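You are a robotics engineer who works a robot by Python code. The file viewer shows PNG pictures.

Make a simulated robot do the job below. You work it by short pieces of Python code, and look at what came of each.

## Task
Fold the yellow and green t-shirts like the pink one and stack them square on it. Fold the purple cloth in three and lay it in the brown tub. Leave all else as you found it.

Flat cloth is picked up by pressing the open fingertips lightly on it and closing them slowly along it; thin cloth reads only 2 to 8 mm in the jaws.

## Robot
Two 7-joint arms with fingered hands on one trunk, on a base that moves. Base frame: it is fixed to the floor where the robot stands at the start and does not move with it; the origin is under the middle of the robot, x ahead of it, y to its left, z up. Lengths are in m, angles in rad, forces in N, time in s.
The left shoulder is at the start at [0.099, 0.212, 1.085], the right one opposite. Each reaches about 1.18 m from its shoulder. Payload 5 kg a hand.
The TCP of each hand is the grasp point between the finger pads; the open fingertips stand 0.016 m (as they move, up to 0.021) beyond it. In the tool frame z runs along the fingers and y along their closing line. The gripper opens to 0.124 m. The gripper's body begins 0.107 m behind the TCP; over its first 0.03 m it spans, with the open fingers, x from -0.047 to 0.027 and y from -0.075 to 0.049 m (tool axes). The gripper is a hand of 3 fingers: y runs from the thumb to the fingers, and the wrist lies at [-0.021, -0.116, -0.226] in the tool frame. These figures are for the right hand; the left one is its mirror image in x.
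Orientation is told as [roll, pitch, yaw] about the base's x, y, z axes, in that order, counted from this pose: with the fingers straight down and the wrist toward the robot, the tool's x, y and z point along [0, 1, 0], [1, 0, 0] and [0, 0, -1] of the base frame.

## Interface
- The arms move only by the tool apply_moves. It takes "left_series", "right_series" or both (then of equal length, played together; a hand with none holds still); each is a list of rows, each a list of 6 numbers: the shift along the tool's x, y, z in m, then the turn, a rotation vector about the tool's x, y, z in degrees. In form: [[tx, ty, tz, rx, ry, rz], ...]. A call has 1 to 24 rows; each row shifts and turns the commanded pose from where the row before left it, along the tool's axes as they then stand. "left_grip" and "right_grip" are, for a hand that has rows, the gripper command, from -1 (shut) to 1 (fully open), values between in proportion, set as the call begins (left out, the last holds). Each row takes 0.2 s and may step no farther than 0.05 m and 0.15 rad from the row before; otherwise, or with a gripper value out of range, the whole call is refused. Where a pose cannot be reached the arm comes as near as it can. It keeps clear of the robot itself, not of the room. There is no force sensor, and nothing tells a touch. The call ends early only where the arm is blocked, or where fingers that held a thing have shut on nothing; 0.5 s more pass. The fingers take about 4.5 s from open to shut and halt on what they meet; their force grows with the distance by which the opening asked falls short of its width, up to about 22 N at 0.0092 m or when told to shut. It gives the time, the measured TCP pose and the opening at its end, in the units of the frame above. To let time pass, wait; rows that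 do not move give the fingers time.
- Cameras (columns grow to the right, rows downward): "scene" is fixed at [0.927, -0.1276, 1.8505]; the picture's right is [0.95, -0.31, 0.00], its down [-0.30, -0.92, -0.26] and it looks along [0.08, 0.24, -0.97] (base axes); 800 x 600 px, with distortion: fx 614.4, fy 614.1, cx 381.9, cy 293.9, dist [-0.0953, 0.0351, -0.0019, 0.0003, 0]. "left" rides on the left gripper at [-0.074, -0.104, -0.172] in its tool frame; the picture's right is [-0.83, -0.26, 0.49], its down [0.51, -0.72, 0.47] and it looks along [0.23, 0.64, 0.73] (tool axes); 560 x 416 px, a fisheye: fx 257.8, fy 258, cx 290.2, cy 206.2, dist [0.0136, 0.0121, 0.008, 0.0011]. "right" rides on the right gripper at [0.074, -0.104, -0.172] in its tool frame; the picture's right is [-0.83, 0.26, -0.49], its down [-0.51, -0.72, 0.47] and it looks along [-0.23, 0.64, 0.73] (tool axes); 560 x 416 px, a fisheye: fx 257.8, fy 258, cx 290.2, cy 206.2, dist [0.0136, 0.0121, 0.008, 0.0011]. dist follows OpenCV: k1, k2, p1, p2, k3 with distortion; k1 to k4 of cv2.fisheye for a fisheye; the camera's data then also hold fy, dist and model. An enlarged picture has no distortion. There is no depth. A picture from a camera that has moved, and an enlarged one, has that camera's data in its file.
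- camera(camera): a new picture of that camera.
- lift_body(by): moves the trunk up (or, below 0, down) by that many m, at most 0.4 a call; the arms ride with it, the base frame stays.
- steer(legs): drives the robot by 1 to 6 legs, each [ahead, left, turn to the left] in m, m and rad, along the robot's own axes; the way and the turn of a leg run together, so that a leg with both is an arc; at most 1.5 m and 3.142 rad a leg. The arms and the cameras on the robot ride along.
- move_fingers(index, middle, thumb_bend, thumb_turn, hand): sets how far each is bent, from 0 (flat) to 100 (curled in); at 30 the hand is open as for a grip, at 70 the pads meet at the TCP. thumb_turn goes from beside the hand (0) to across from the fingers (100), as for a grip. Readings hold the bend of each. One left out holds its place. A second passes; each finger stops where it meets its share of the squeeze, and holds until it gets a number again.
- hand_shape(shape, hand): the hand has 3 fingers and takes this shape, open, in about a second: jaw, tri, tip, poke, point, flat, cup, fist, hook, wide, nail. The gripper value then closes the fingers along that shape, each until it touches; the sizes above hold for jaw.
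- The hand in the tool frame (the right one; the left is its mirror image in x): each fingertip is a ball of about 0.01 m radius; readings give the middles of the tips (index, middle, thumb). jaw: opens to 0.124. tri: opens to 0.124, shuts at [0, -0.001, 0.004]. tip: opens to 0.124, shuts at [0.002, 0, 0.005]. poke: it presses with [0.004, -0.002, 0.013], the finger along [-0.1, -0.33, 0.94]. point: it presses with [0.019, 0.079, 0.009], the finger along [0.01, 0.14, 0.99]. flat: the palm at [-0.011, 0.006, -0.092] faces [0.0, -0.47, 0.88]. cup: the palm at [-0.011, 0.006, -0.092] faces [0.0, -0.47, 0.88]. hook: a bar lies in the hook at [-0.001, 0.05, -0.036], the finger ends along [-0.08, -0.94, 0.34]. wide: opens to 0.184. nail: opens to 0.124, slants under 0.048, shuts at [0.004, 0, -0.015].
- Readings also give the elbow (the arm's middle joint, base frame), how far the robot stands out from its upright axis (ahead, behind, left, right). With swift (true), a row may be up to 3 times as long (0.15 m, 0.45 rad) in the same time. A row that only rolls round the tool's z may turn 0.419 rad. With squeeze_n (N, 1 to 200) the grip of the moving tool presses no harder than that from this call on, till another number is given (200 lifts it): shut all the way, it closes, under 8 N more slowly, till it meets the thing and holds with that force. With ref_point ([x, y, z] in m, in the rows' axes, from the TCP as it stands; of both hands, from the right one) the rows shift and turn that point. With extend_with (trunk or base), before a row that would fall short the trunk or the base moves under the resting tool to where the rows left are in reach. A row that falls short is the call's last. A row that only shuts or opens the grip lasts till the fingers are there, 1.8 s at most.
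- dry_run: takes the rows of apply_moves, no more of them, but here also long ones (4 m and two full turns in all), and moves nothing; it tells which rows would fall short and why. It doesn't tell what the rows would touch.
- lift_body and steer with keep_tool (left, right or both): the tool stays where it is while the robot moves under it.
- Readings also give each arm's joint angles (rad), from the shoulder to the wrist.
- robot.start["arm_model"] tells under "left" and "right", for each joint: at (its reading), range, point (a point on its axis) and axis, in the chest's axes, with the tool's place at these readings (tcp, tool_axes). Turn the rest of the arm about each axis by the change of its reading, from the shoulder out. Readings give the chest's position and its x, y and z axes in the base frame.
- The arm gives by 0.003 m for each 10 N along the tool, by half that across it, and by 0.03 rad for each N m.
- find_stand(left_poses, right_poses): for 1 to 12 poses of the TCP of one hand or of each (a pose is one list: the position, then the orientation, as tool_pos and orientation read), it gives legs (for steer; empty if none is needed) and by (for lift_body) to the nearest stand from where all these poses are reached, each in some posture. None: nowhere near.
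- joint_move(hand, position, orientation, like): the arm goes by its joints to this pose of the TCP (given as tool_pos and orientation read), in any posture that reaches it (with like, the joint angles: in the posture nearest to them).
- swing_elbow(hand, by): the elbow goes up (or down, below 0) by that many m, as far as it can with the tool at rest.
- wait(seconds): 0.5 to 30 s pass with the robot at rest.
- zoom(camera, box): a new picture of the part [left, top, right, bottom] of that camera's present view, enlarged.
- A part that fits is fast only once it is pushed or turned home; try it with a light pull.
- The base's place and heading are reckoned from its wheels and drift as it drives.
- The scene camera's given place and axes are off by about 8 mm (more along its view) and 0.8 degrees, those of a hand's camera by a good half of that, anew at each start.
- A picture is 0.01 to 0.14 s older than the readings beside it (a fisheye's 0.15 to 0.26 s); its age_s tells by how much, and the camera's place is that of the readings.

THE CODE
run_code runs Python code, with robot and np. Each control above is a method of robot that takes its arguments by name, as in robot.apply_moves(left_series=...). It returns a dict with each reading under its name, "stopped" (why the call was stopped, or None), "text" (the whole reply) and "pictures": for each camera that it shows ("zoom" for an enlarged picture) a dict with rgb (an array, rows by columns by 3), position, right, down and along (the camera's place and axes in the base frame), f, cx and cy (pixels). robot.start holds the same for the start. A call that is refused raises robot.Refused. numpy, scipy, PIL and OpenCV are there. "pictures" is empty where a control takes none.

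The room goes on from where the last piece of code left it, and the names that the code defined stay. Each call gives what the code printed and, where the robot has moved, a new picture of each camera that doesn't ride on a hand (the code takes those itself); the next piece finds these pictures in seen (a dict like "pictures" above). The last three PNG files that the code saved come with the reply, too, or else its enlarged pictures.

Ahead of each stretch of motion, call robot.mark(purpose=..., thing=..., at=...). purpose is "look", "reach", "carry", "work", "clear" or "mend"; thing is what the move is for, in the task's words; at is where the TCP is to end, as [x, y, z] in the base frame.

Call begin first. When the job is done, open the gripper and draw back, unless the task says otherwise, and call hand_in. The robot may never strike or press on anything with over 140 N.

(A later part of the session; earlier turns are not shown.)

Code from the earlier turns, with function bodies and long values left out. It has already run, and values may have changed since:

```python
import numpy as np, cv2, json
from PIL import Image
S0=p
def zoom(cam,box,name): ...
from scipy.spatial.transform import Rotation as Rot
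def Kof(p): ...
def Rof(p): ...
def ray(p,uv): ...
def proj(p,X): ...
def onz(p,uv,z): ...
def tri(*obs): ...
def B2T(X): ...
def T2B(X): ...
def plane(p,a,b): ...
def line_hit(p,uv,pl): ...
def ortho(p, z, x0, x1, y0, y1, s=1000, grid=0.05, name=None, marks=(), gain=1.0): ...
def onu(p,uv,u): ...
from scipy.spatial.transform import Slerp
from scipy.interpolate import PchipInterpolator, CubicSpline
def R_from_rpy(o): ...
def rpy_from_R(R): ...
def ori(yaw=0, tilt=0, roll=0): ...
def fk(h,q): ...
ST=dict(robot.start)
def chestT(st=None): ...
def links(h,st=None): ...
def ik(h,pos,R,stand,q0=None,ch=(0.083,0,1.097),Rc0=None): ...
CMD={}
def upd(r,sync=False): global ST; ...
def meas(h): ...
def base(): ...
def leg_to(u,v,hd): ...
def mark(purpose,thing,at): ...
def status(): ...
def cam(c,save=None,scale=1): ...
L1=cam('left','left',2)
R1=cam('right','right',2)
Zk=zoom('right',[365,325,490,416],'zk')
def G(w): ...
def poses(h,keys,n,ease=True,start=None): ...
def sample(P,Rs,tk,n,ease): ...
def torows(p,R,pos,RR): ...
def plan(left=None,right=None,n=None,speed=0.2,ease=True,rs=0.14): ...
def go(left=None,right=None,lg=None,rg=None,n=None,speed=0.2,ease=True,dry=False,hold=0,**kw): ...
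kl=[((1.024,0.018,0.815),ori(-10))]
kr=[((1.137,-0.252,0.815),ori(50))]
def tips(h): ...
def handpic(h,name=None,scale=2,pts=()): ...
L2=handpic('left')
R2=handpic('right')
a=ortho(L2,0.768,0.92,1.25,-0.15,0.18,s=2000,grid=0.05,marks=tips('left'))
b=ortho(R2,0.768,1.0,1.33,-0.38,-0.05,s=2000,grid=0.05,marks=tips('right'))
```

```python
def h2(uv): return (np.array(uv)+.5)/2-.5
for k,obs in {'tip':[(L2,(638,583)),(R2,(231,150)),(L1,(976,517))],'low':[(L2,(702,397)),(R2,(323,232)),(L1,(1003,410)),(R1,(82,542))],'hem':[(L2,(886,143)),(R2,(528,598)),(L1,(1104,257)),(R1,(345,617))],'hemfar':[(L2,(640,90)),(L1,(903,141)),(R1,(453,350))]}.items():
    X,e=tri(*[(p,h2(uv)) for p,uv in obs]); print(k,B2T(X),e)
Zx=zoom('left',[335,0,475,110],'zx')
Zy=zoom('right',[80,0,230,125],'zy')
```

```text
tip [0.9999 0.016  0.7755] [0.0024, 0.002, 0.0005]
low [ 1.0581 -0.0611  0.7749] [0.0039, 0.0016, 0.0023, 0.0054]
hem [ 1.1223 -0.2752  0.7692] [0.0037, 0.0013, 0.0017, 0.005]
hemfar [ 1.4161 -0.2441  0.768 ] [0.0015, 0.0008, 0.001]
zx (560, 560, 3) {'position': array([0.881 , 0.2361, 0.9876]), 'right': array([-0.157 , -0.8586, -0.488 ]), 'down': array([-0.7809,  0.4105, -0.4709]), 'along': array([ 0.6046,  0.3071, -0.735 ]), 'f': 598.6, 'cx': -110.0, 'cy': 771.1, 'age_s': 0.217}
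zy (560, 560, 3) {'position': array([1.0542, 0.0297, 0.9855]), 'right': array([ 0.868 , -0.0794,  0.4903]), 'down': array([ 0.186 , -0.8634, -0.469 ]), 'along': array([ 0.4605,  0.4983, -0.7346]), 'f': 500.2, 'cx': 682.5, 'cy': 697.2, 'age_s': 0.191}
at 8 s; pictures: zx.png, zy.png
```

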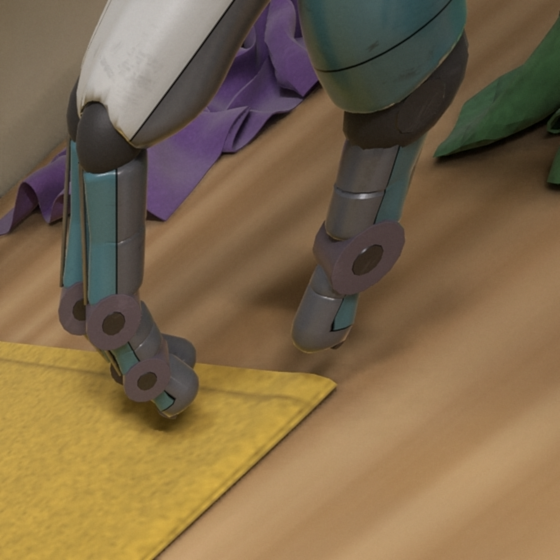

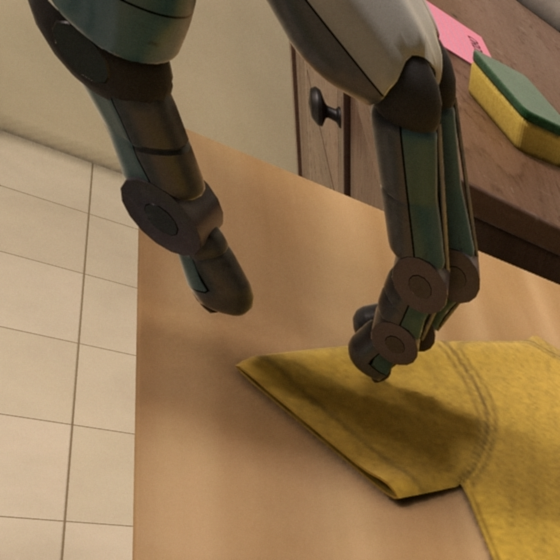

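```python
mark('reach','yellow t-shirt',(1.036,0.013,0.782))
r=go([((1.036,0.013,0.80),ori(-10)),((1.036,0.013,0.782),None)],[((1.140,-0.243,0.80),ori(62)),((1.140,-0.243,0.782),None)],n=5); status()
print(ST['left_fingertips'],ST['right_fingertips'])
Zx=zoom('left',[335,10,475,120],'zx')
Zy=zoom('right',[50,10,200,135],'zy')
```

```text
t 8.9 base [ 0.445 -0.102  0.229] chest [ 0.5182 -0.1002  1.1722]
left tcp [1.034  0.0145 0.8101] err [-0.002   0.0015  0.0281] rot err [-0.002  0.004 -0.   ] w 0.0376 elbow [0.74 0.42 0.86] q [ 1.09  0.74 -0.73  2.37  0.51 -1.64  0.86] bend [58.0, 58.0, 58.0, 100.0]
right tcp [ 1.1406 -0.248   0.8126] err [ 0.0006 -0.005   0.0306] rot err [ 0.001 -0.004 -0.156] w 0.0354 elbow [ 0.84 -0.69  1.19] q [ 2.28  0.96 -2.03  1.98 -1.72  0.58 -3.  ] bend [59.0, 58.0, 59.0, 100.0]
[[-0.0082, 0.0277, 0.0046], [0.0148, 0.0283, 0.0048], [-0.0001, -0.0282, 0.0032]] [[0.0089, 0.027, 0.0044], [-0.015, 0.0278, 0.0053], [-0.0001, -0.029, 0.0039]]
zx (560, 560, 3) {'position': array([0.8904, 0.2358, 0.983 ]), 'right': array([-0.1568, -0.8584, -0.4884]), 'down': array([-0.7813,  0.4104, -0.4704]), 'along': array([ 0.6042,  0.3078, -0.7349]), 'f': 617.4, 'cx': -112.6, 'cy': 744.5, 'age_s': 0.208}
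zy (560, 560, 3) {'position': array([1.0581, 0.0276, 0.9832]), 'right': array([ 0.8683, -0.034 ,  0.4949]), 'down': array([ 0.2358, -0.8493, -0.4722]), 'along': array([ 0.4364,  0.5267, -0.7294]), 'f': 302.7, 'cx': 649.0, 'cy': 649.0, 'age_s': 0.182}
at 9 s; pictures: scene, zx.png, zy.png
```

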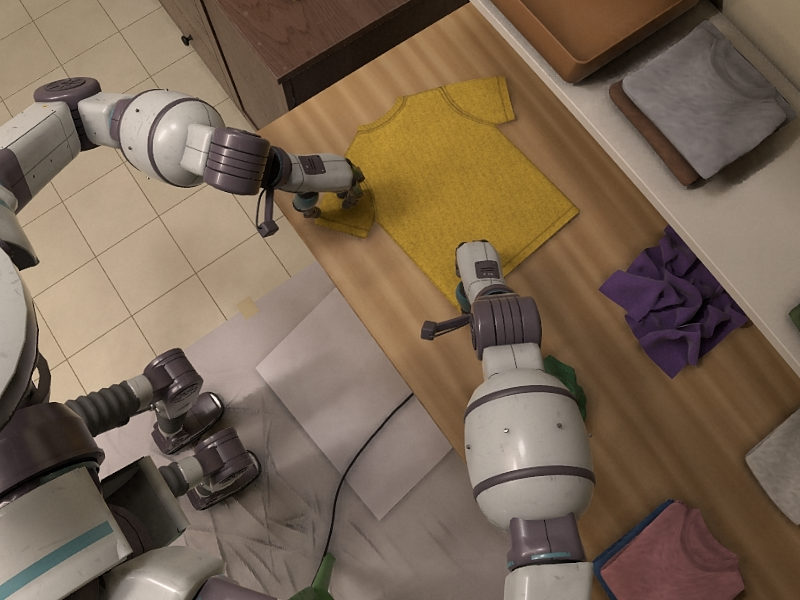

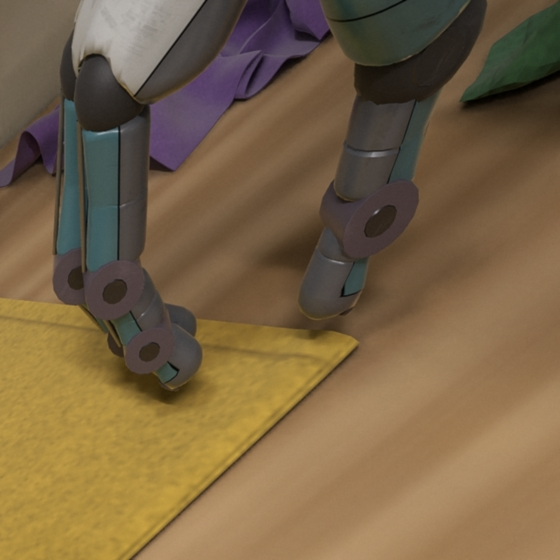

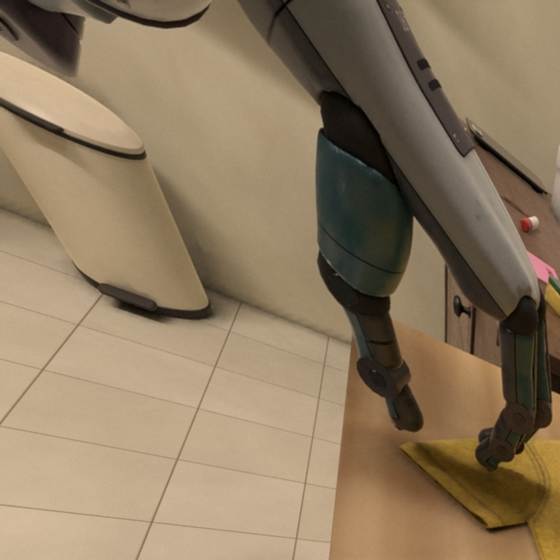

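```python
print(r['text'][:900]); print([k for k in r.keys()])
for h in CMD: CMD[h]=meas(h)
d=go([((1.036,0.013,0.782),ori(-10))],[((1.143,-0.246,0.782),ori(48))],dry=True); print({k:v for k,v in d.items() if k not in('text','pictures')})
d=go(None,[((1.143,-0.246,0.782),ori(85))],dry=True); print({k:v for k,v in d.items() if k not in('text','pictures')})
```

```text
t: 8.9
left_tool_pos: [0.9832, 0.3204, 0.8101]
left_orientation: [-0.003, 0.004, 0.126]
left_gripper_width: 0.0376
left_shape: jaw
left_bend: [58.0, 58.0, 58.0, 100.0]
left_fingertips: [[-0.0082, 0.0277, 0.0046], [0.0148, 0.0283, 0.0048], [-0.0001, -0.0282, 0.0032]]
left_joint angles: [1.089, 0.742, -0.733, 2.372, 0.506, -1.637, 0.86]
left_elbow: [0.5849, 0.6181, 0.856]
right_tool_pos: [1.1629, 0.1013, 0.8126]
right_orientation: [-0.003, -0.003, 1.227]
right_gripper_width: 0.0354
right_shape: jaw
right_bend: [59.0, 58.0, 59.0, 100.0]
right_fingertips: [[0.0089, 0.027, 0.0044], [-0.015, 0.0278, 0.0053], [-0.0001, -0.029, 0.0039]]
right_joint angles: [2.281, 0.962, -2.032, 1.977, -1.724, 0.579, -2.998]
right_elbow: [1.0009, -0.4069, 1.189]
right hand out of reach, approached as far as the arm can: row 2 (row 2: joint 7 at its end (1 is at the shoulder); short by 0.004 m and 0.052 rad)
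left
['stopped', 'text', 't', 'left_tool_pos', 'left_orientation', 'left_gripper_width', 'left_shape', 'left_bend', 'left_fingertips', 'left_joint angles', 'left_elbow', 'right_tool_pos', 'right_orientation', 'right_gripper_width', 'right_shape', 'right_bend', 'right_fingertips', 'right_joint angles', 'right_elbow', 'right hand out of reach, approached as far as the arm can', "left joints allow a turn about the tool's z of", "right joints allow a turn about the tool's z of", 'trunk travel left (down, up)', 'robot x, y, heading', 'stands out', 'chest position', 'chest axes', 'pictures']
N 1 every row is in reach
left fingertips at the last pose, as now bent (base frame): [[1.014, 0.315, 0.777], [1.012, 0.338, 0.777], [0.957, 0.316, 0.778]]
right fingertips at the last pose, as now bent (base frame): [[1.168, 0.131, 0.776], [1.189, 0.122, 0.776], [1.152, 0.077, 0.778]]
{'stopped': None, 'every row is in reach': '', 'left fingertips at the last pose, as now bent (base frame)': [[1.014, 0.315, 0.777], [1.012, 0.338, 0.777], [0.957, 0.316, 0.778]], 'right fingertips at the last pose, as now bent (base frame)': [[1.168, 0.131, 0.776], [1.189, 0.122, 0.776], [1.152, 0.077, 0.778]]}
N 5 right hand would fall short: row 1, 2, 3, 4, 5 (row 1: joint 7 at its end (1 is at the shoulder); short by 0.004 m and 0.07 rad; another posture of the arm reaches the last pose; with extend_with the robot looks for a place from which the rows are in reach)
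right fingertips at the last pose, as now bent (base frame): [[1.15, 0.128, 0.776], [1.172, 0.134, 0.776], [1.17, 0.075, 0.777]]
{'stopped': None, 'right hand would fall short': 'row 1, 2, 3, 4, 5 (row 1: joint 7 at its end (1 is at the shoulder); short by 0.004 m and 0.07 rad; another posture of the arm reaches the last pose; with extend_with the robot looks for a place from which the rows are in reach)', 'right fingertips at the last pose, as now bent (base frame)': [[1.15, 0.128, 0.776], [1.172, 0.134, 0.776], [1.17, 0.075, 0.777]]}
at 9 s; pictures: scene
```

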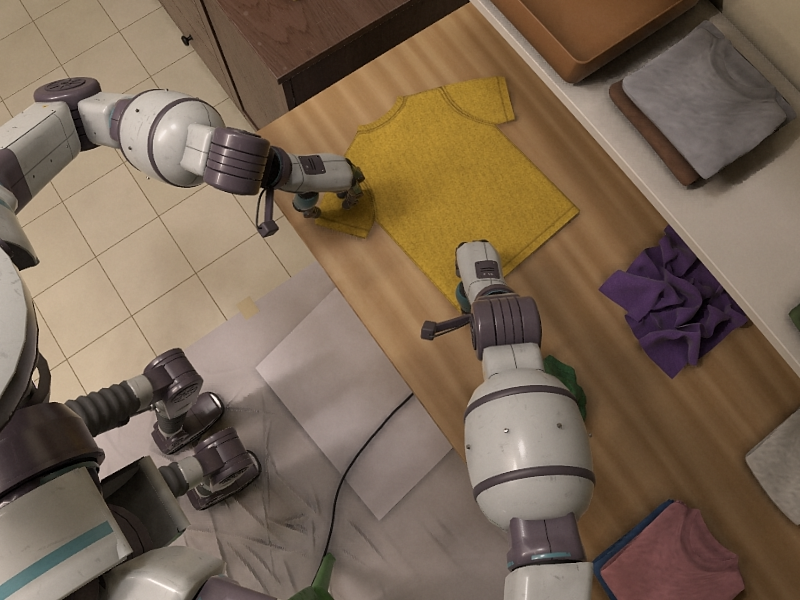

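```python
def go(left=None,right=None,lg=None,rg=None,n=None,speed=0.2,ease=True,dry=False,hold=0,check=True,**kw):
    rows,out,N=plan(left,right,n,speed,ease)
    if dry or check:
        st=max(1,int(np.ceil(N/24))); idx=sorted(set(list(range(st-1,N,st))+[N-1]))[-24:]
        r=robot.dry_run(**{h+'_series':torows(*CMD[h],out[h][0][idx],out[h][1][idx]) for h in rows})
        ok='every row is in reach' in r
        if dry or not ok:
            print('N',N,[l for l in r['text'].split('\n') if 'fingertips' not in l])
            if dry: return ok
            raise RuntimeError('not in reach; nothing moved')
    if hold:
        for h in rows:
            rows[h]=rows[h]+[[0.]*6]*hold; out[h]=(np.r_[out[h][0],[out[h][0][-1]]*hold],np.r_[out[h][1],[out[h][1][-1]]*hold])
        N+=hold
    k=int(np.ceil(N/24)); cuts=np.linspace(0,N,k+1).round().astype(int)
    for a,b in zip(cuts[:-1],cuts[1:]):
        args={h+'_series':rows[h][a:b] for h in rows}
        if a==0:
            if lg is not None: args['left_grip']=lg
            if rg is not None: args['right_grip']=rg
        r=upd(robot.apply_moves(**args,**kw))
        for h in rows: CMD[h]=(out[h][0][b-1],out[h][1][b-1])
        odd=[k_ for k_ in r if 'out of reach' in k_ or 'short' in k_]
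        if r.get('stopped') or odd:
            print([l for l in r['text'].split('\n') if not l.startswith(('left_','right_','chest','stands','robot x','trunk'))])
            for h in rows: CMD[h]=meas(h)
            raise RuntimeError('call ended early')
    return r
r=go([((1.036,0.013,0.782),ori(-10))],[((1.146,-0.249,0.782),ori(42))],n=4); status()
print(ST['left_fingertips'],ST['right_fingertips'])
Zx=zoom('left',[335,10,475,120],'zx')
Zy=zoom('right',[90,10,220,125],'zy')
```

```text
t 10.1 base [ 0.445 -0.101  0.229] chest [ 0.514  -0.1005  1.1724]
left tcp [1.0349 0.0132 0.7931] err [-0.0011  0.0002  0.0111] rot err [ 0.001 -0.009  0.002] w 0.0385 elbow [0.73 0.42 0.85] q [ 1.06  0.74 -0.75  2.35  0.46 -1.6   0.85] bend [59.0, 59.0, 57.0, 100.0]
right tcp [ 1.1435 -0.247   0.7949] err [-0.0025  0.002   0.0129] rot err [ 0.003 -0.     0.006] w 0.0372 elbow [ 0.84 -0.68  1.17] q [ 2.22  0.96 -2.    2.   -2.    0.62 -2.62] bend [60.0, 59.0, 57.0, 100.0]
[[-0.007, 0.0272, 0.0049], [0.0153, 0.0266, 0.0035], [0.0011, -0.0293, 0.002]] [[0.0085, 0.026, 0.0041], [-0.0142, 0.0268, 0.0043], [-0.0027, -0.0289, 0.0032]]
zx (560, 560, 3) {'position': array([0.8899, 0.2334, 0.9649]), 'right': array([-0.1519, -0.8545, -0.4967]), 'down': array([-0.7766,  0.414 , -0.475 ]), 'along': array([ 0.6115,  0.3136, -0.7265]), 'f': 617.4, 'cx': -112.6, 'cy': 744.5, 'age_s': 0.204}
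zy (560, 560, 3) {'position': array([1.0492, 0.0489, 0.9658]), 'right': array([ 0.8468, -0.1931,  0.4957]), 'down': array([ 0.0769, -0.8775, -0.4733]), 'along': array([ 0.5265,  0.4389, -0.7282]), 'f': 595.8, 'cx': 731.6, 'cy': 737.3, 'age_s': 0.177}
at 10 s; pictures: scene, zx.png, zy.png
```

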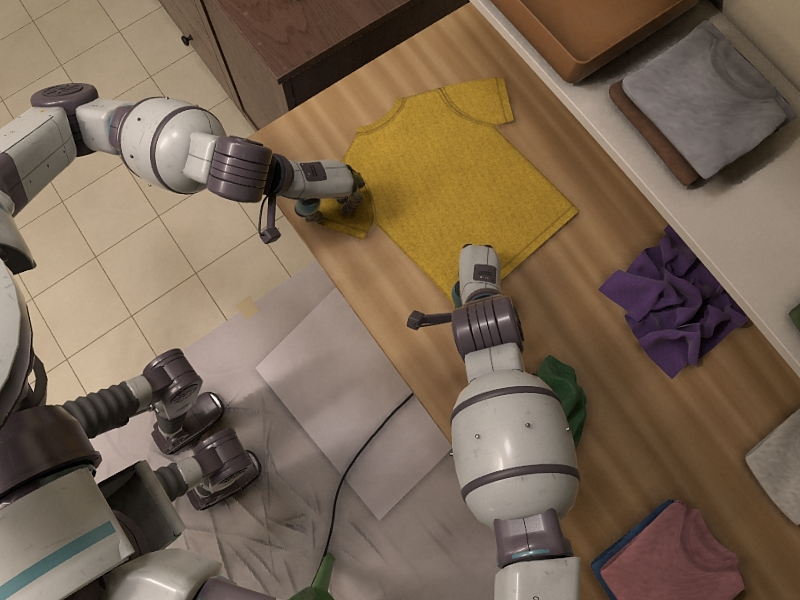

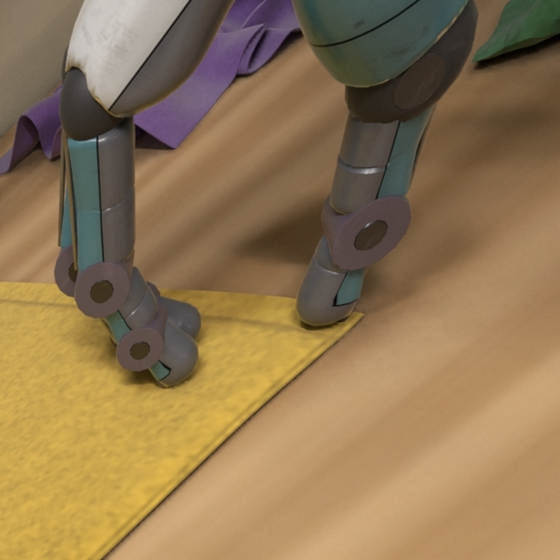

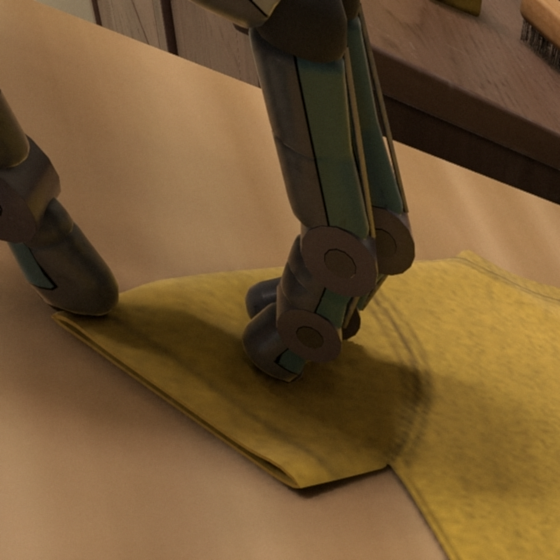

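```python
r=go([((1.036,0.013,0.790),None)],[((1.146,-0.249,0.791),None)],n=1); status()
print(ST['left_fingertips'],ST['right_fingertips'])
```

```text
t 11.2 base [ 0.445 -0.102  0.229] chest [ 0.5165 -0.1007  1.1722]
left tcp [1.0348 0.013  0.7936] err [-0.0012 -0.      0.0036] rot err [ 0.004 -0.003 -0.   ] w 0.0312 elbow [0.73 0.42 0.85] q [ 1.07  0.74 -0.75  2.35  0.47 -1.61  0.86] bend [61.0, 60.0, 61.0, 100.0]
right tcp [ 1.1445 -0.2488  0.7958] err [-0.0015  0.0002  0.0048] rot err [ 0.001 -0.001  0.008] w 0.0359 elbow [ 0.84 -0.68  1.18] q [ 2.24  0.96 -2.02  2.   -2.    0.62 -2.62] bend [58.0, 58.0, 58.0, 100.0]
[[-0.0086, 0.0239, 0.0036], [0.0145, 0.0251, 0.0042], [0.0004, -0.0263, 0.0044]] [[0.0087, 0.0288, 0.005], [-0.0163, 0.0281, 0.0056], [0.003, -0.028, 0.0038]]
at 11 s; pictures: scene
```

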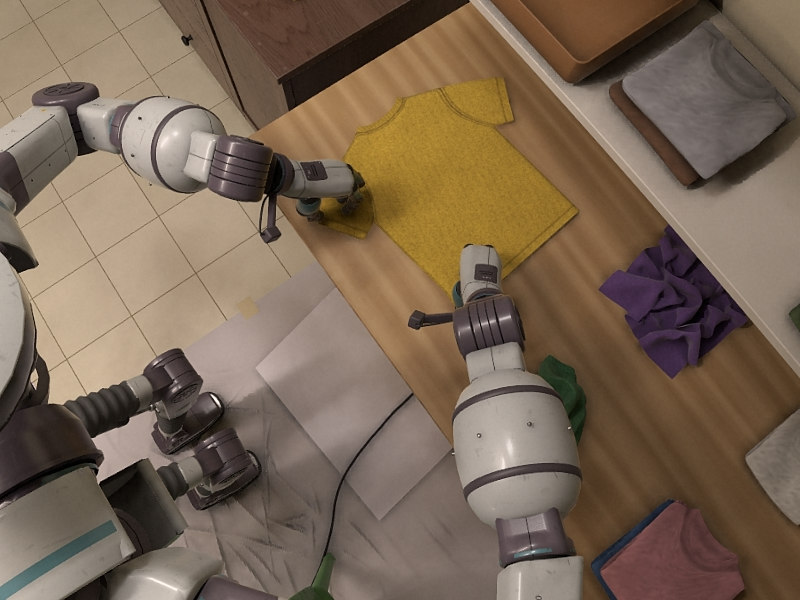

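```python
def along(h,d,dz=0):
    p,R=CMD[h]; y=R[:,1].copy(); y[2]=0; y/=np.linalg.norm(y); return p+y*d+np.array([0,0,dz])
mark('work','yellow t-shirt',along('left',0.01))
r=go([(along('left',0.009,0.001),None)],[(along('right',0.010,0.002),None)],lg=-1,rg=-1,n=7,ease=False,hold=2); status()
print(ST['left_fingertips'],ST['right_fingertips'])
Zx=zoom('left',[335,10,475,120],'zx')
Zy=zoom('right',[90,10,220,125],'zy')
```

```text
t 13.5 base [ 0.445 -0.101  0.229] chest [ 0.5172 -0.1009  1.1723]
left tcp [1.0448 0.0113 0.793 ] err [-0.     -0.0001  0.002 ] rot err [ 0.003 -0.004 -0.   ] w 0.0066 elbow [0.74 0.41 0.85] q [ 1.08  0.73 -0.75  2.33  0.47 -1.6   0.84] bend [70.0, 71.0, 69.0, 100.0]
right tcp [ 1.1523 -0.2424  0.7953] err [-0.0011 -0.0001  0.0023] rot err [-0.001  0.001  0.004] w 0.0 elbow [ 0.85 -0.68  1.18] q [ 2.23  0.94 -2.01  1.98 -1.99  0.62 -2.62] bend [71.0, 72.0, 70.0, 100.0]
[[-0.0077, 0.0121, 0.0043], [0.0157, 0.0075, 0.0023], [-0.0015, -0.0077, 0.0006]] [[0.009, -0.0002, 0.0041], [-0.0148, -0.0002, 0.0026], [-0.0015, -0.0067, 0.0034]]
zx (560, 560, 3) {'position': array([0.9007, 0.2348, 0.9648]), 'right': array([-0.1545, -0.854 , -0.4968]), 'down': array([-0.7778,  0.4151, -0.4718]), 'along': array([ 0.6092,  0.3136, -0.7285]), 'f': 617.4, 'cx': -112.6, 'cy': 744.5, 'age_s': 0.195}
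zy (560, 560, 3) {'position': array([1.0566, 0.0583, 0.9667]), 'right': array([ 0.8482, -0.1953,  0.4923]), 'down': array([ 0.0699, -0.88  , -0.4696]), 'along': array([ 0.525 ,  0.4328, -0.7328]), 'f': 595.8, 'cx': 731.6, 'cy': 737.3, 'age_s': 0.202}
at 14 s; pictures: scene, zx.png, zy.png
```

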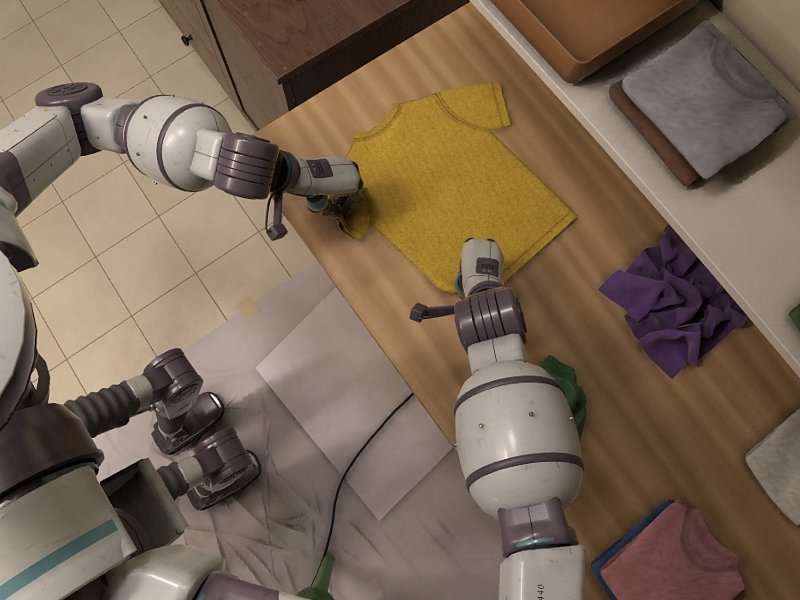

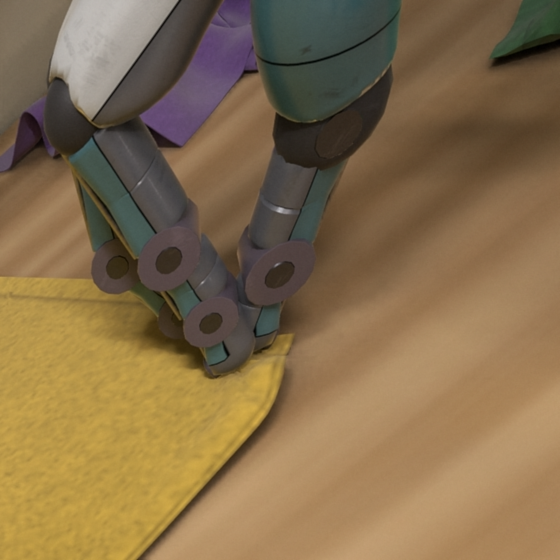

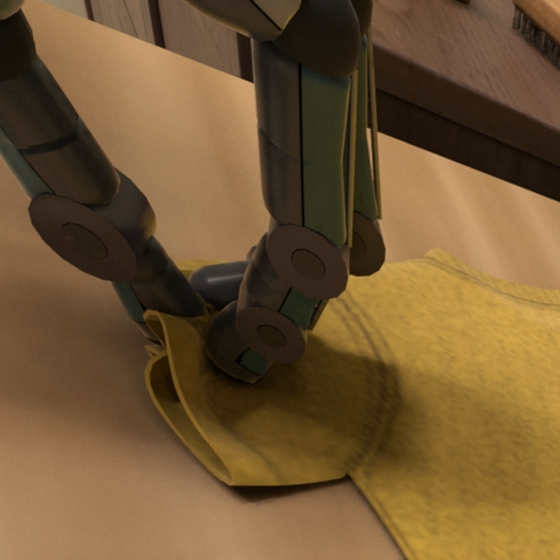

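```python
Zx=zoom('left',[375,55,445,115],'zx')
Zy=zoom('right',[230,210,350,320],'zy')
Zz=zoom('left',[235,200,355,310],'zz')
```

```text
zx (560, 560, 3) {'position': array([0.9008, 0.2351, 0.9648]), 'right': array([-0.154 , -0.854 , -0.4969]), 'down': array([-0.778 ,  0.4148, -0.4719]), 'along': array([ 0.6091,  0.3139, -0.7284]), 'f': 1338.8, 'cx': -476.1, 'cy': 1041.2, 'age_s': 0.228}
zy (560, 560, 3) {'position': array([1.0566, 0.0583, 0.9667]), 'right': array([ 0.8482, -0.1953,  0.4923]), 'down': array([ 0.0699, -0.88  , -0.4696]), 'along': array([ 0.525 ,  0.4328, -0.7328]), 'f': 1107.4, 'cx': 280.6, 'cy': 6.5, 'age_s': 0.202}
zz (560, 560, 3) {'position': array([0.9008, 0.2351, 0.9648]), 'right': array([-0.154 , -0.854 , -0.4969]), 'down': array([-0.778 ,  0.4148, -0.4719]), 'along': array([ 0.6091,  0.3139, -0.7284]), 'f': 1119.1, 'cx': 256.5, 'cy': 50.9, 'age_s': 0.228}
at 14 s; pictures: zx.png, zy.png, zz.png
```

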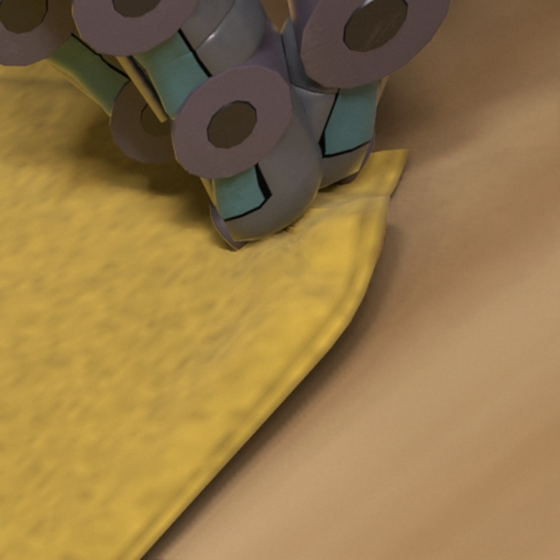

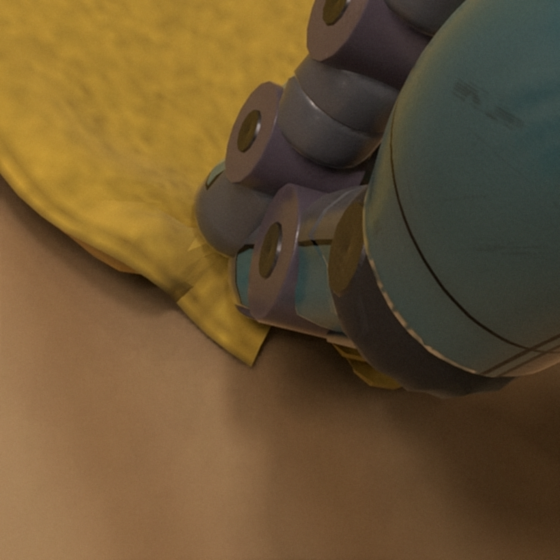

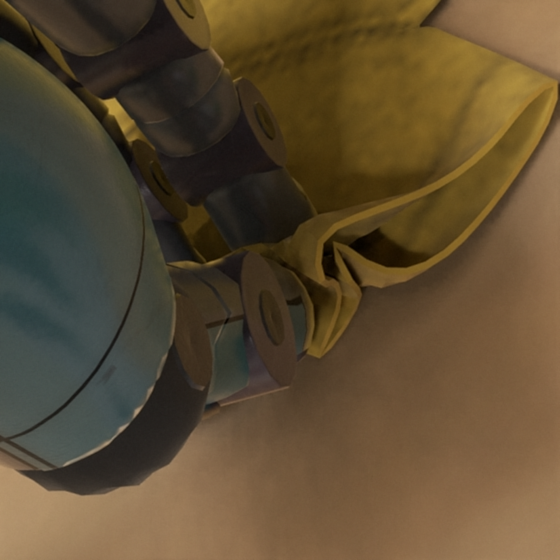

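```python
mark('work','yellow t-shirt',CMD['left'][0]+[0.006,0,0.035])
r=go([(CMD['left'][0]+[0.006,0,0.035],None)],[(CMD['right'][0]+[0.004,0,0.025],None)],n=3); status()
Zx=zoom('left',[345,35,475,135],'zx')
Zy=zoom('right',[200,180,380,350],'zy')
```

```text
t 14.9 base [ 0.445 -0.101  0.229] chest [ 0.5182 -0.1006  1.1723]
left tcp [1.0513 0.0111 0.8257] err [ 0.0004 -0.0003 -0.0003] rot err [ 0.004 -0.001 -0.   ] w 0.0035 elbow [0.76 0.41 0.86] q [ 1.13  0.71 -0.72  2.34  0.52 -1.67  0.84] bend [69.0, 71.0, 71.0, 100.0]
right tcp [ 1.1565 -0.2427  0.8174] err [-0.0009 -0.0004 -0.0006] rot err [-0.003  0.003  0.004] w 0.0 elbow [ 0.84 -0.68  1.19] q [ 2.26  0.94 -2.    1.99 -1.93  0.65 -2.65] bend [71.0, 72.0, 70.0, 100.0]
zx (560, 560, 3) {'position': array([0.9073, 0.2365, 0.9981]), 'right': array([-0.1559, -0.8545, -0.4955]), 'down': array([-0.78  ,  0.4143, -0.469 ]), 'along': array([ 0.606 ,  0.3133, -0.731 ]), 'f': 696.8, 'cx': -154.3, 'cy': 710.4, 'age_s': 0.225}
zy (560, 560, 3) {'position': array([1.0611, 0.059 , 0.989 ]), 'right': array([ 0.8493, -0.1938,  0.4911]), 'down': array([ 0.0704, -0.8804, -0.469 ]), 'along': array([ 0.5233,  0.4329, -0.7341]), 'f': 691.0, 'cx': 280.5, 'cy': 92.9, 'age_s': 0.199}
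at 15 s; pictures: scene, zx.png, zy.png
```

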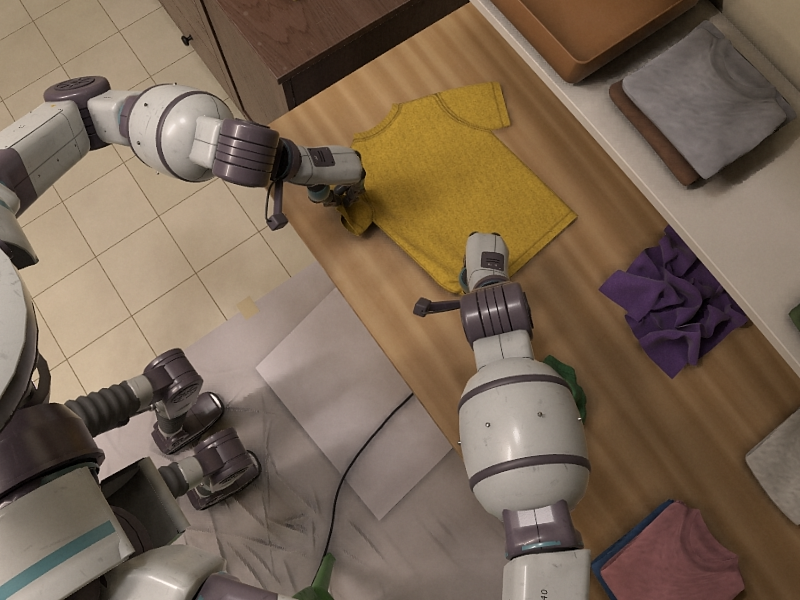

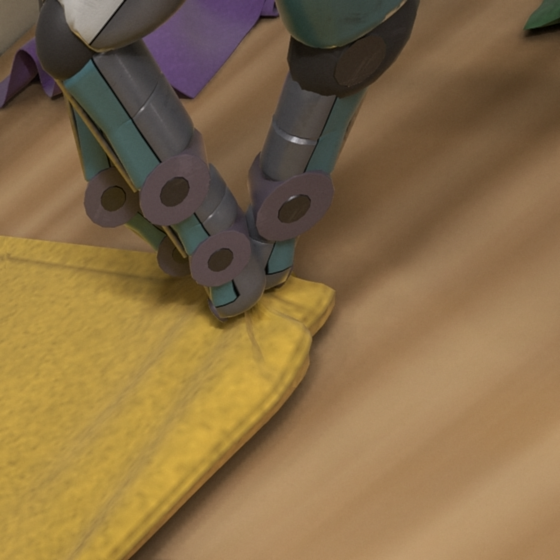

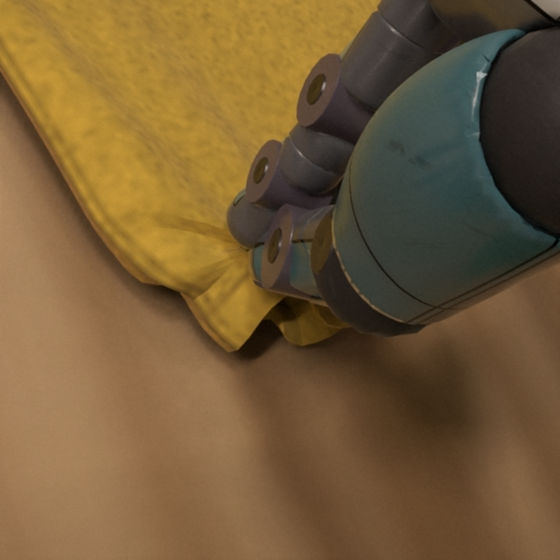

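```python
SOFF=np.array([0.011,-0.003,0.])
def fixS(p):
    p=dict(p); p['position']=p['position']+T2B(SOFF); return p
ZC=0.775
def top(x0=0.93,x1=1.55,y0=-0.4,y1=0.27,z=None,s=1500,name='o1',marks=(),grid=0.05,gain=1.15):
    z=ZC if z is None else z
    c=proj(fixS(S0),T2B([[x0,y0,z],[x0,y1,z],[x1,y0,z],[x1,y1,z]]))
    box=[int(max(0,c[:,0].min())),int(max(0,c[:,1].min())),int(min(800,c[:,0].max())),int(min(600,c[:,1].max()))]
    p=fixS(robot.zoom(camera='scene',box=box)['pictures']['zoom'])
    ortho(p,z,x0,x1,y0,y1,s=s,grid=grid,name=name,marks=marks,gain=gain); return p
top(marks=[meas('left')[0],meas('right')[0]]);
```

```text
at 15 s; pictures: o1.png
```

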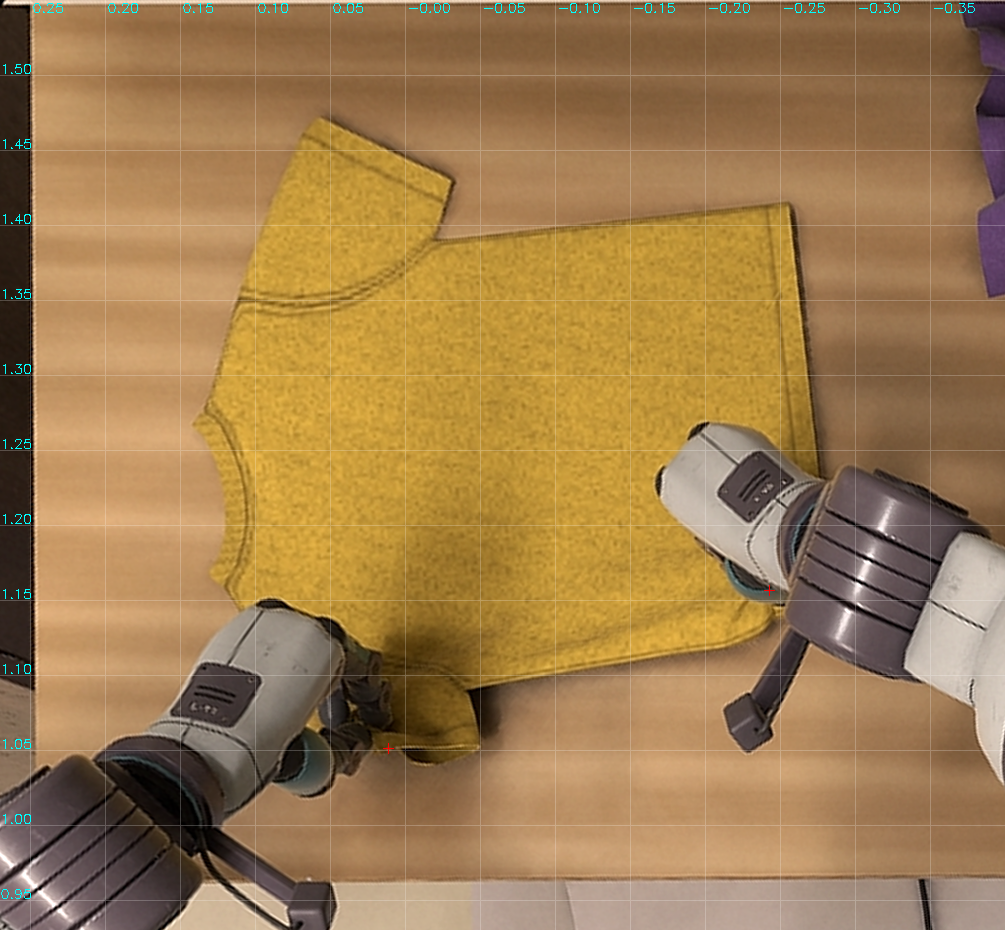

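```python
def rot(axis,deg): 
    a=np.array(axis,float); return Rot.from_rotvec(a/np.linalg.norm(a)*np.radians(deg)).as_matrix()
ax=(-0.11,0.994,0)
Rl,Rr=ori(-10),ori(42)
kl=[((1.085,0.016,0.862),rot(ax,6)@Rl),((1.135,0.021,0.876),rot(ax,13)@Rl),((1.195,0.028,0.858),rot(ax,20)@Rl),((1.240,0.033,0.815),rot(ax,26)@Rl)]
kr=[((1.165,-0.244,0.823),rot(ax,6)@Rr),((1.178,-0.246,0.825),rot(ax,13)@Rr),((1.193,-0.248,0.820),rot(ax,20)@Rr),((1.208,-0.249,0.810),rot(ax,26)@Rr)]
mark('work','yellow t-shirt',kl[-1][0])
r=go(kl,kr,speed=0.12); status()
top(marks=[meas('left')[0],meas('right')[0]]);
L=handpic('left');R=handpic('right')
```

```text
N 10 ['right hand would fall short: row 8, 9, 10 (row 8: joint 7 at its end (1 is at the shoulder); short by 0.004 m and 0.017 rad; another posture of the arm reaches the last pose; with extend_with the robot looks for a place from which the rows are in reach)']
Traceback (most recent call last):
  File "code24", line 9, in <module>
    r=go(kl,kr,speed=0.12); status()
  File "code18", line 11, in go
    raise RuntimeError('not in reach; nothing moved')
RuntimeError: not in reach; nothing moved
at 15 s; pictures: scene
```

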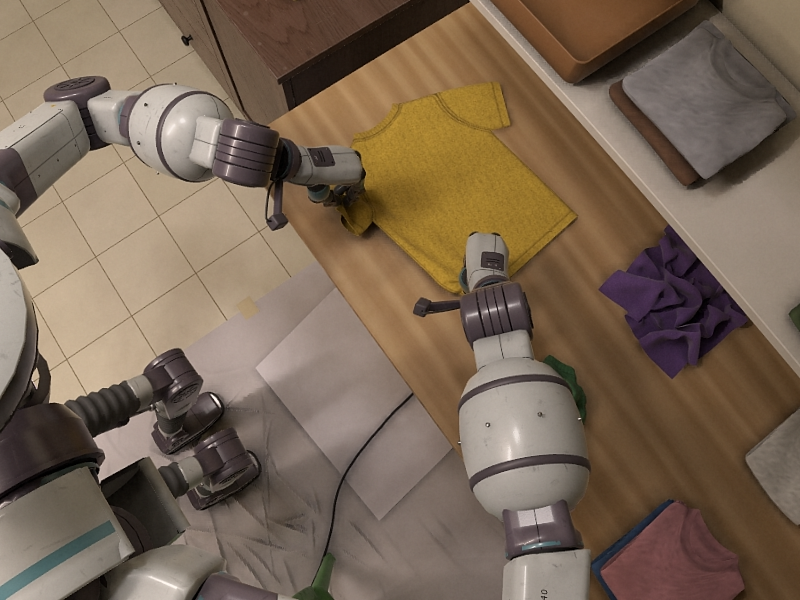

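```python
kr=[((1.165,-0.244,0.823),rot(ax,6)@ori(41)),((1.178,-0.246,0.825),rot(ax,13)@ori(38)),((1.193,-0.248,0.820),rot(ax,19)@ori(34)),((1.208,-0.249,0.810),rot(ax,24)@ori(30))]
r=go(kl,kr,speed=0.12); status()
top(marks=[meas('left')[0],meas('right')[0]]);
L=handpic('left');R=handpic('right')
```

```text
t 17.4 base [ 0.445 -0.102  0.229] chest [ 0.5184 -0.1008  1.1712]
left tcp [1.2407 0.0329 0.8152] err [ 0.0007 -0.0001  0.0002] rot err [ 0.     0.001 -0.002] w 0.0035 elbow [0.89 0.31 0.91] q [ 1.46  0.48 -0.69  1.54  0.91 -1.74  0.51] bend [69.0, 71.0, 71.0, 100.0]
right tcp [ 1.2068 -0.249   0.8087] err [-0.0012  0.     -0.0013] rot err [-0.001  0.008  0.008] w 0.0 elbow [ 0.92 -0.6   1.2 ] q [ 2.27  0.72 -2.    1.6  -1.39  0.94 -2.81] bend [71.0, 71.0, 71.0, 100.0]
at 18 s; pictures: scene, o1.png, left.png, right.png
```

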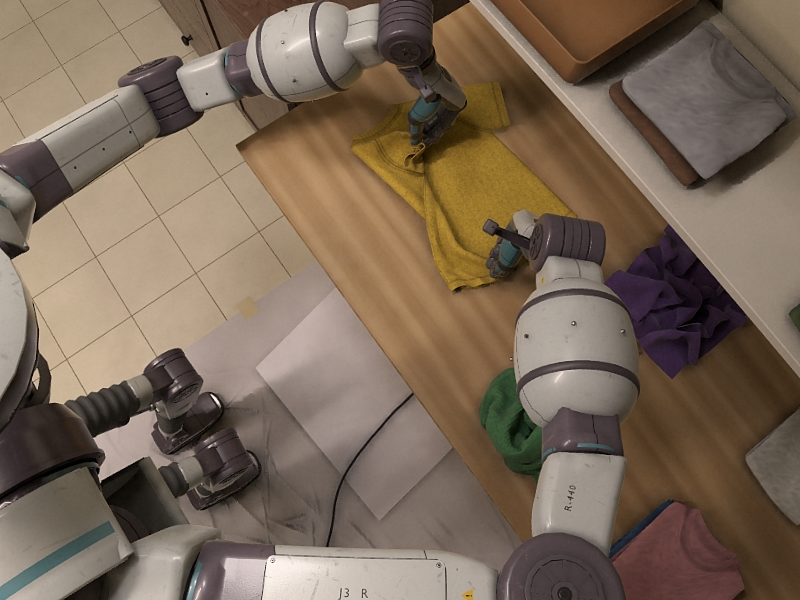

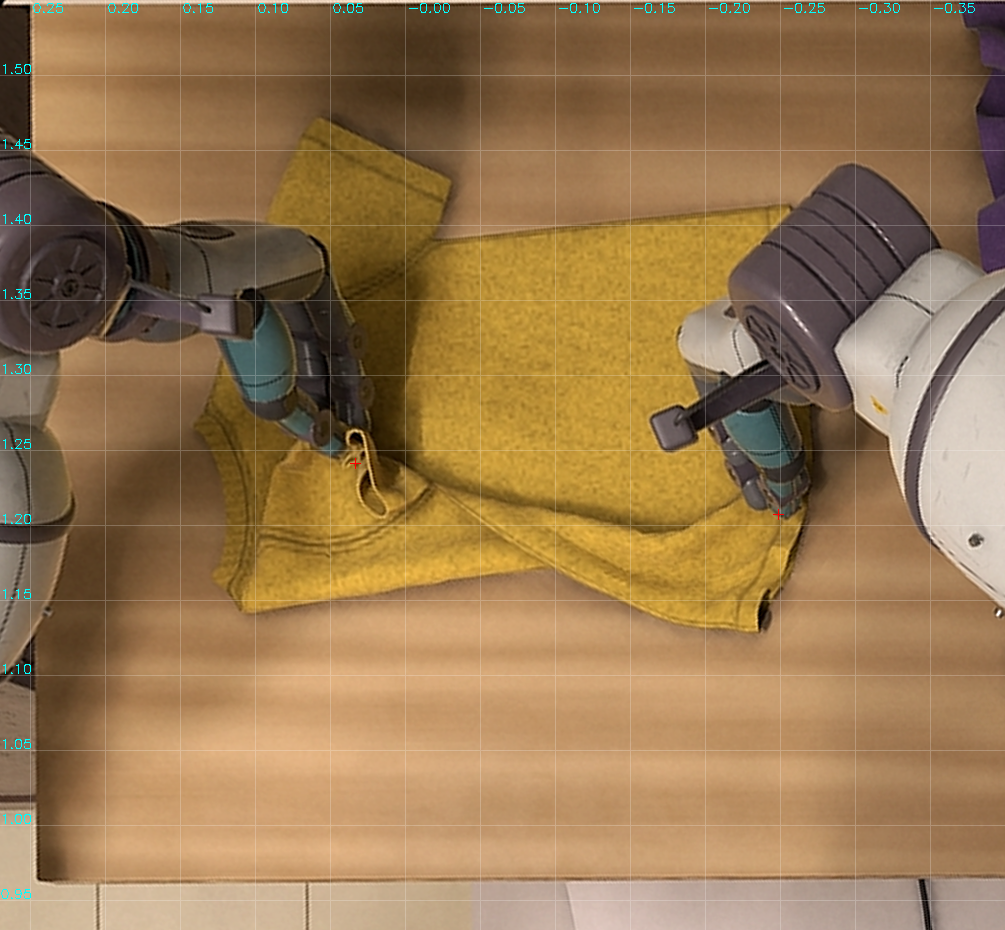

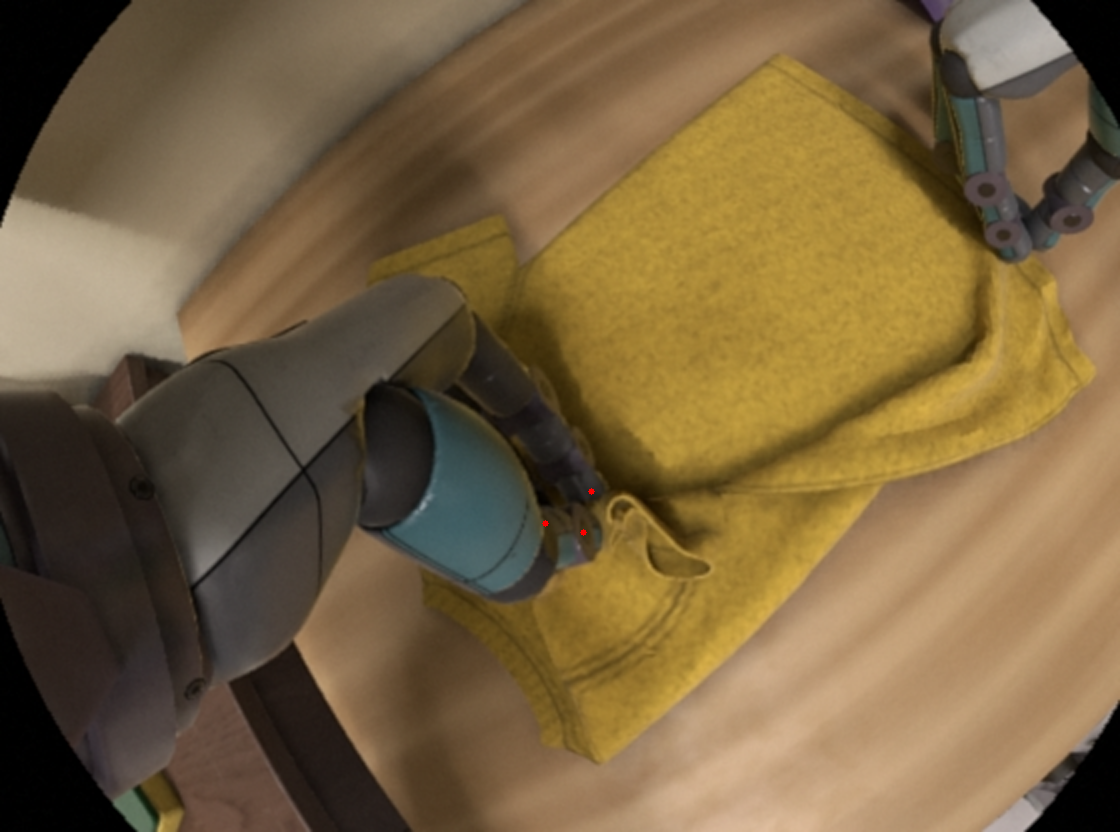

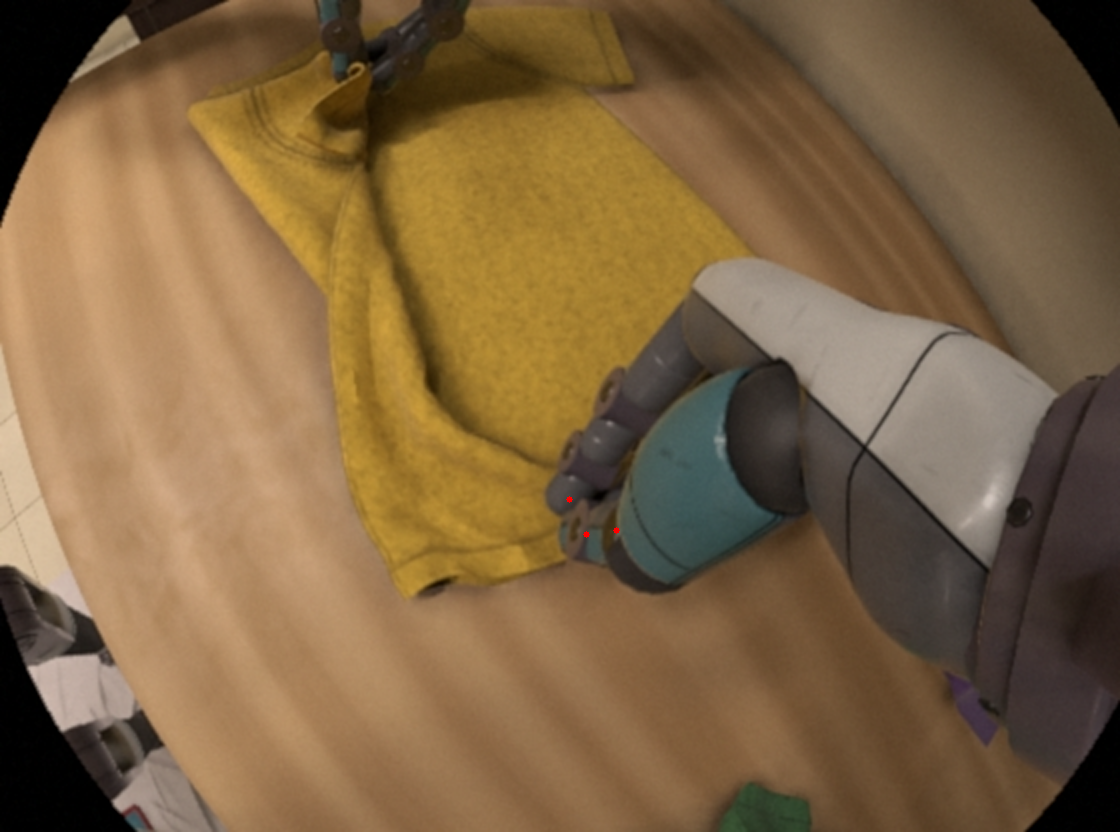

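```python
Zx=zoom('left',[440,80,560,230],'zx')
Zy=zoom('right',[170,170,340,320],'zy')
Zz=zoom('scene',[420,200,540,300],'zz')
```

```text
zx (560, 560, 3) {'position': array([1.1613, 0.3487, 1.0233]), 'right': array([-0.3094, -0.9221, -0.2327]), 'down': array([-0.9169,  0.3541, -0.1843]), 'along': array([ 0.2523,  0.1563, -0.9549]), 'f': 498.3, 'cx': -325.8, 'cy': 451.7, 'age_s': 0.227}
zy (560, 560, 3) {'position': array([1.1775, 0.1262, 1.0164]), 'right': array([ 0.929 , -0.3044,  0.2105]), 'down': array([-0.2529, -0.9374, -0.2393]), 'along': array([ 0.2702,  0.1691, -0.9478]), 'f': 751.0, 'cx': 403.1, 'cy': 146.0, 'age_s': 0.201}
zz (602, 800, 3) {'position': array([ 0.927 , -0.1276,  1.8505]), 'right': array([ 0.9508, -0.3099,  0.    ]), 'down': array([-0.2995, -0.919 , -0.2565]), 'along': array([ 0.0795,  0.2438, -0.9666]), 'f': 3665.6, 'cx': -188.9, 'cy': 564.1, 'age_s': 0.093}
at 18 s; pictures: zx.png, zy.png, zz.png
```

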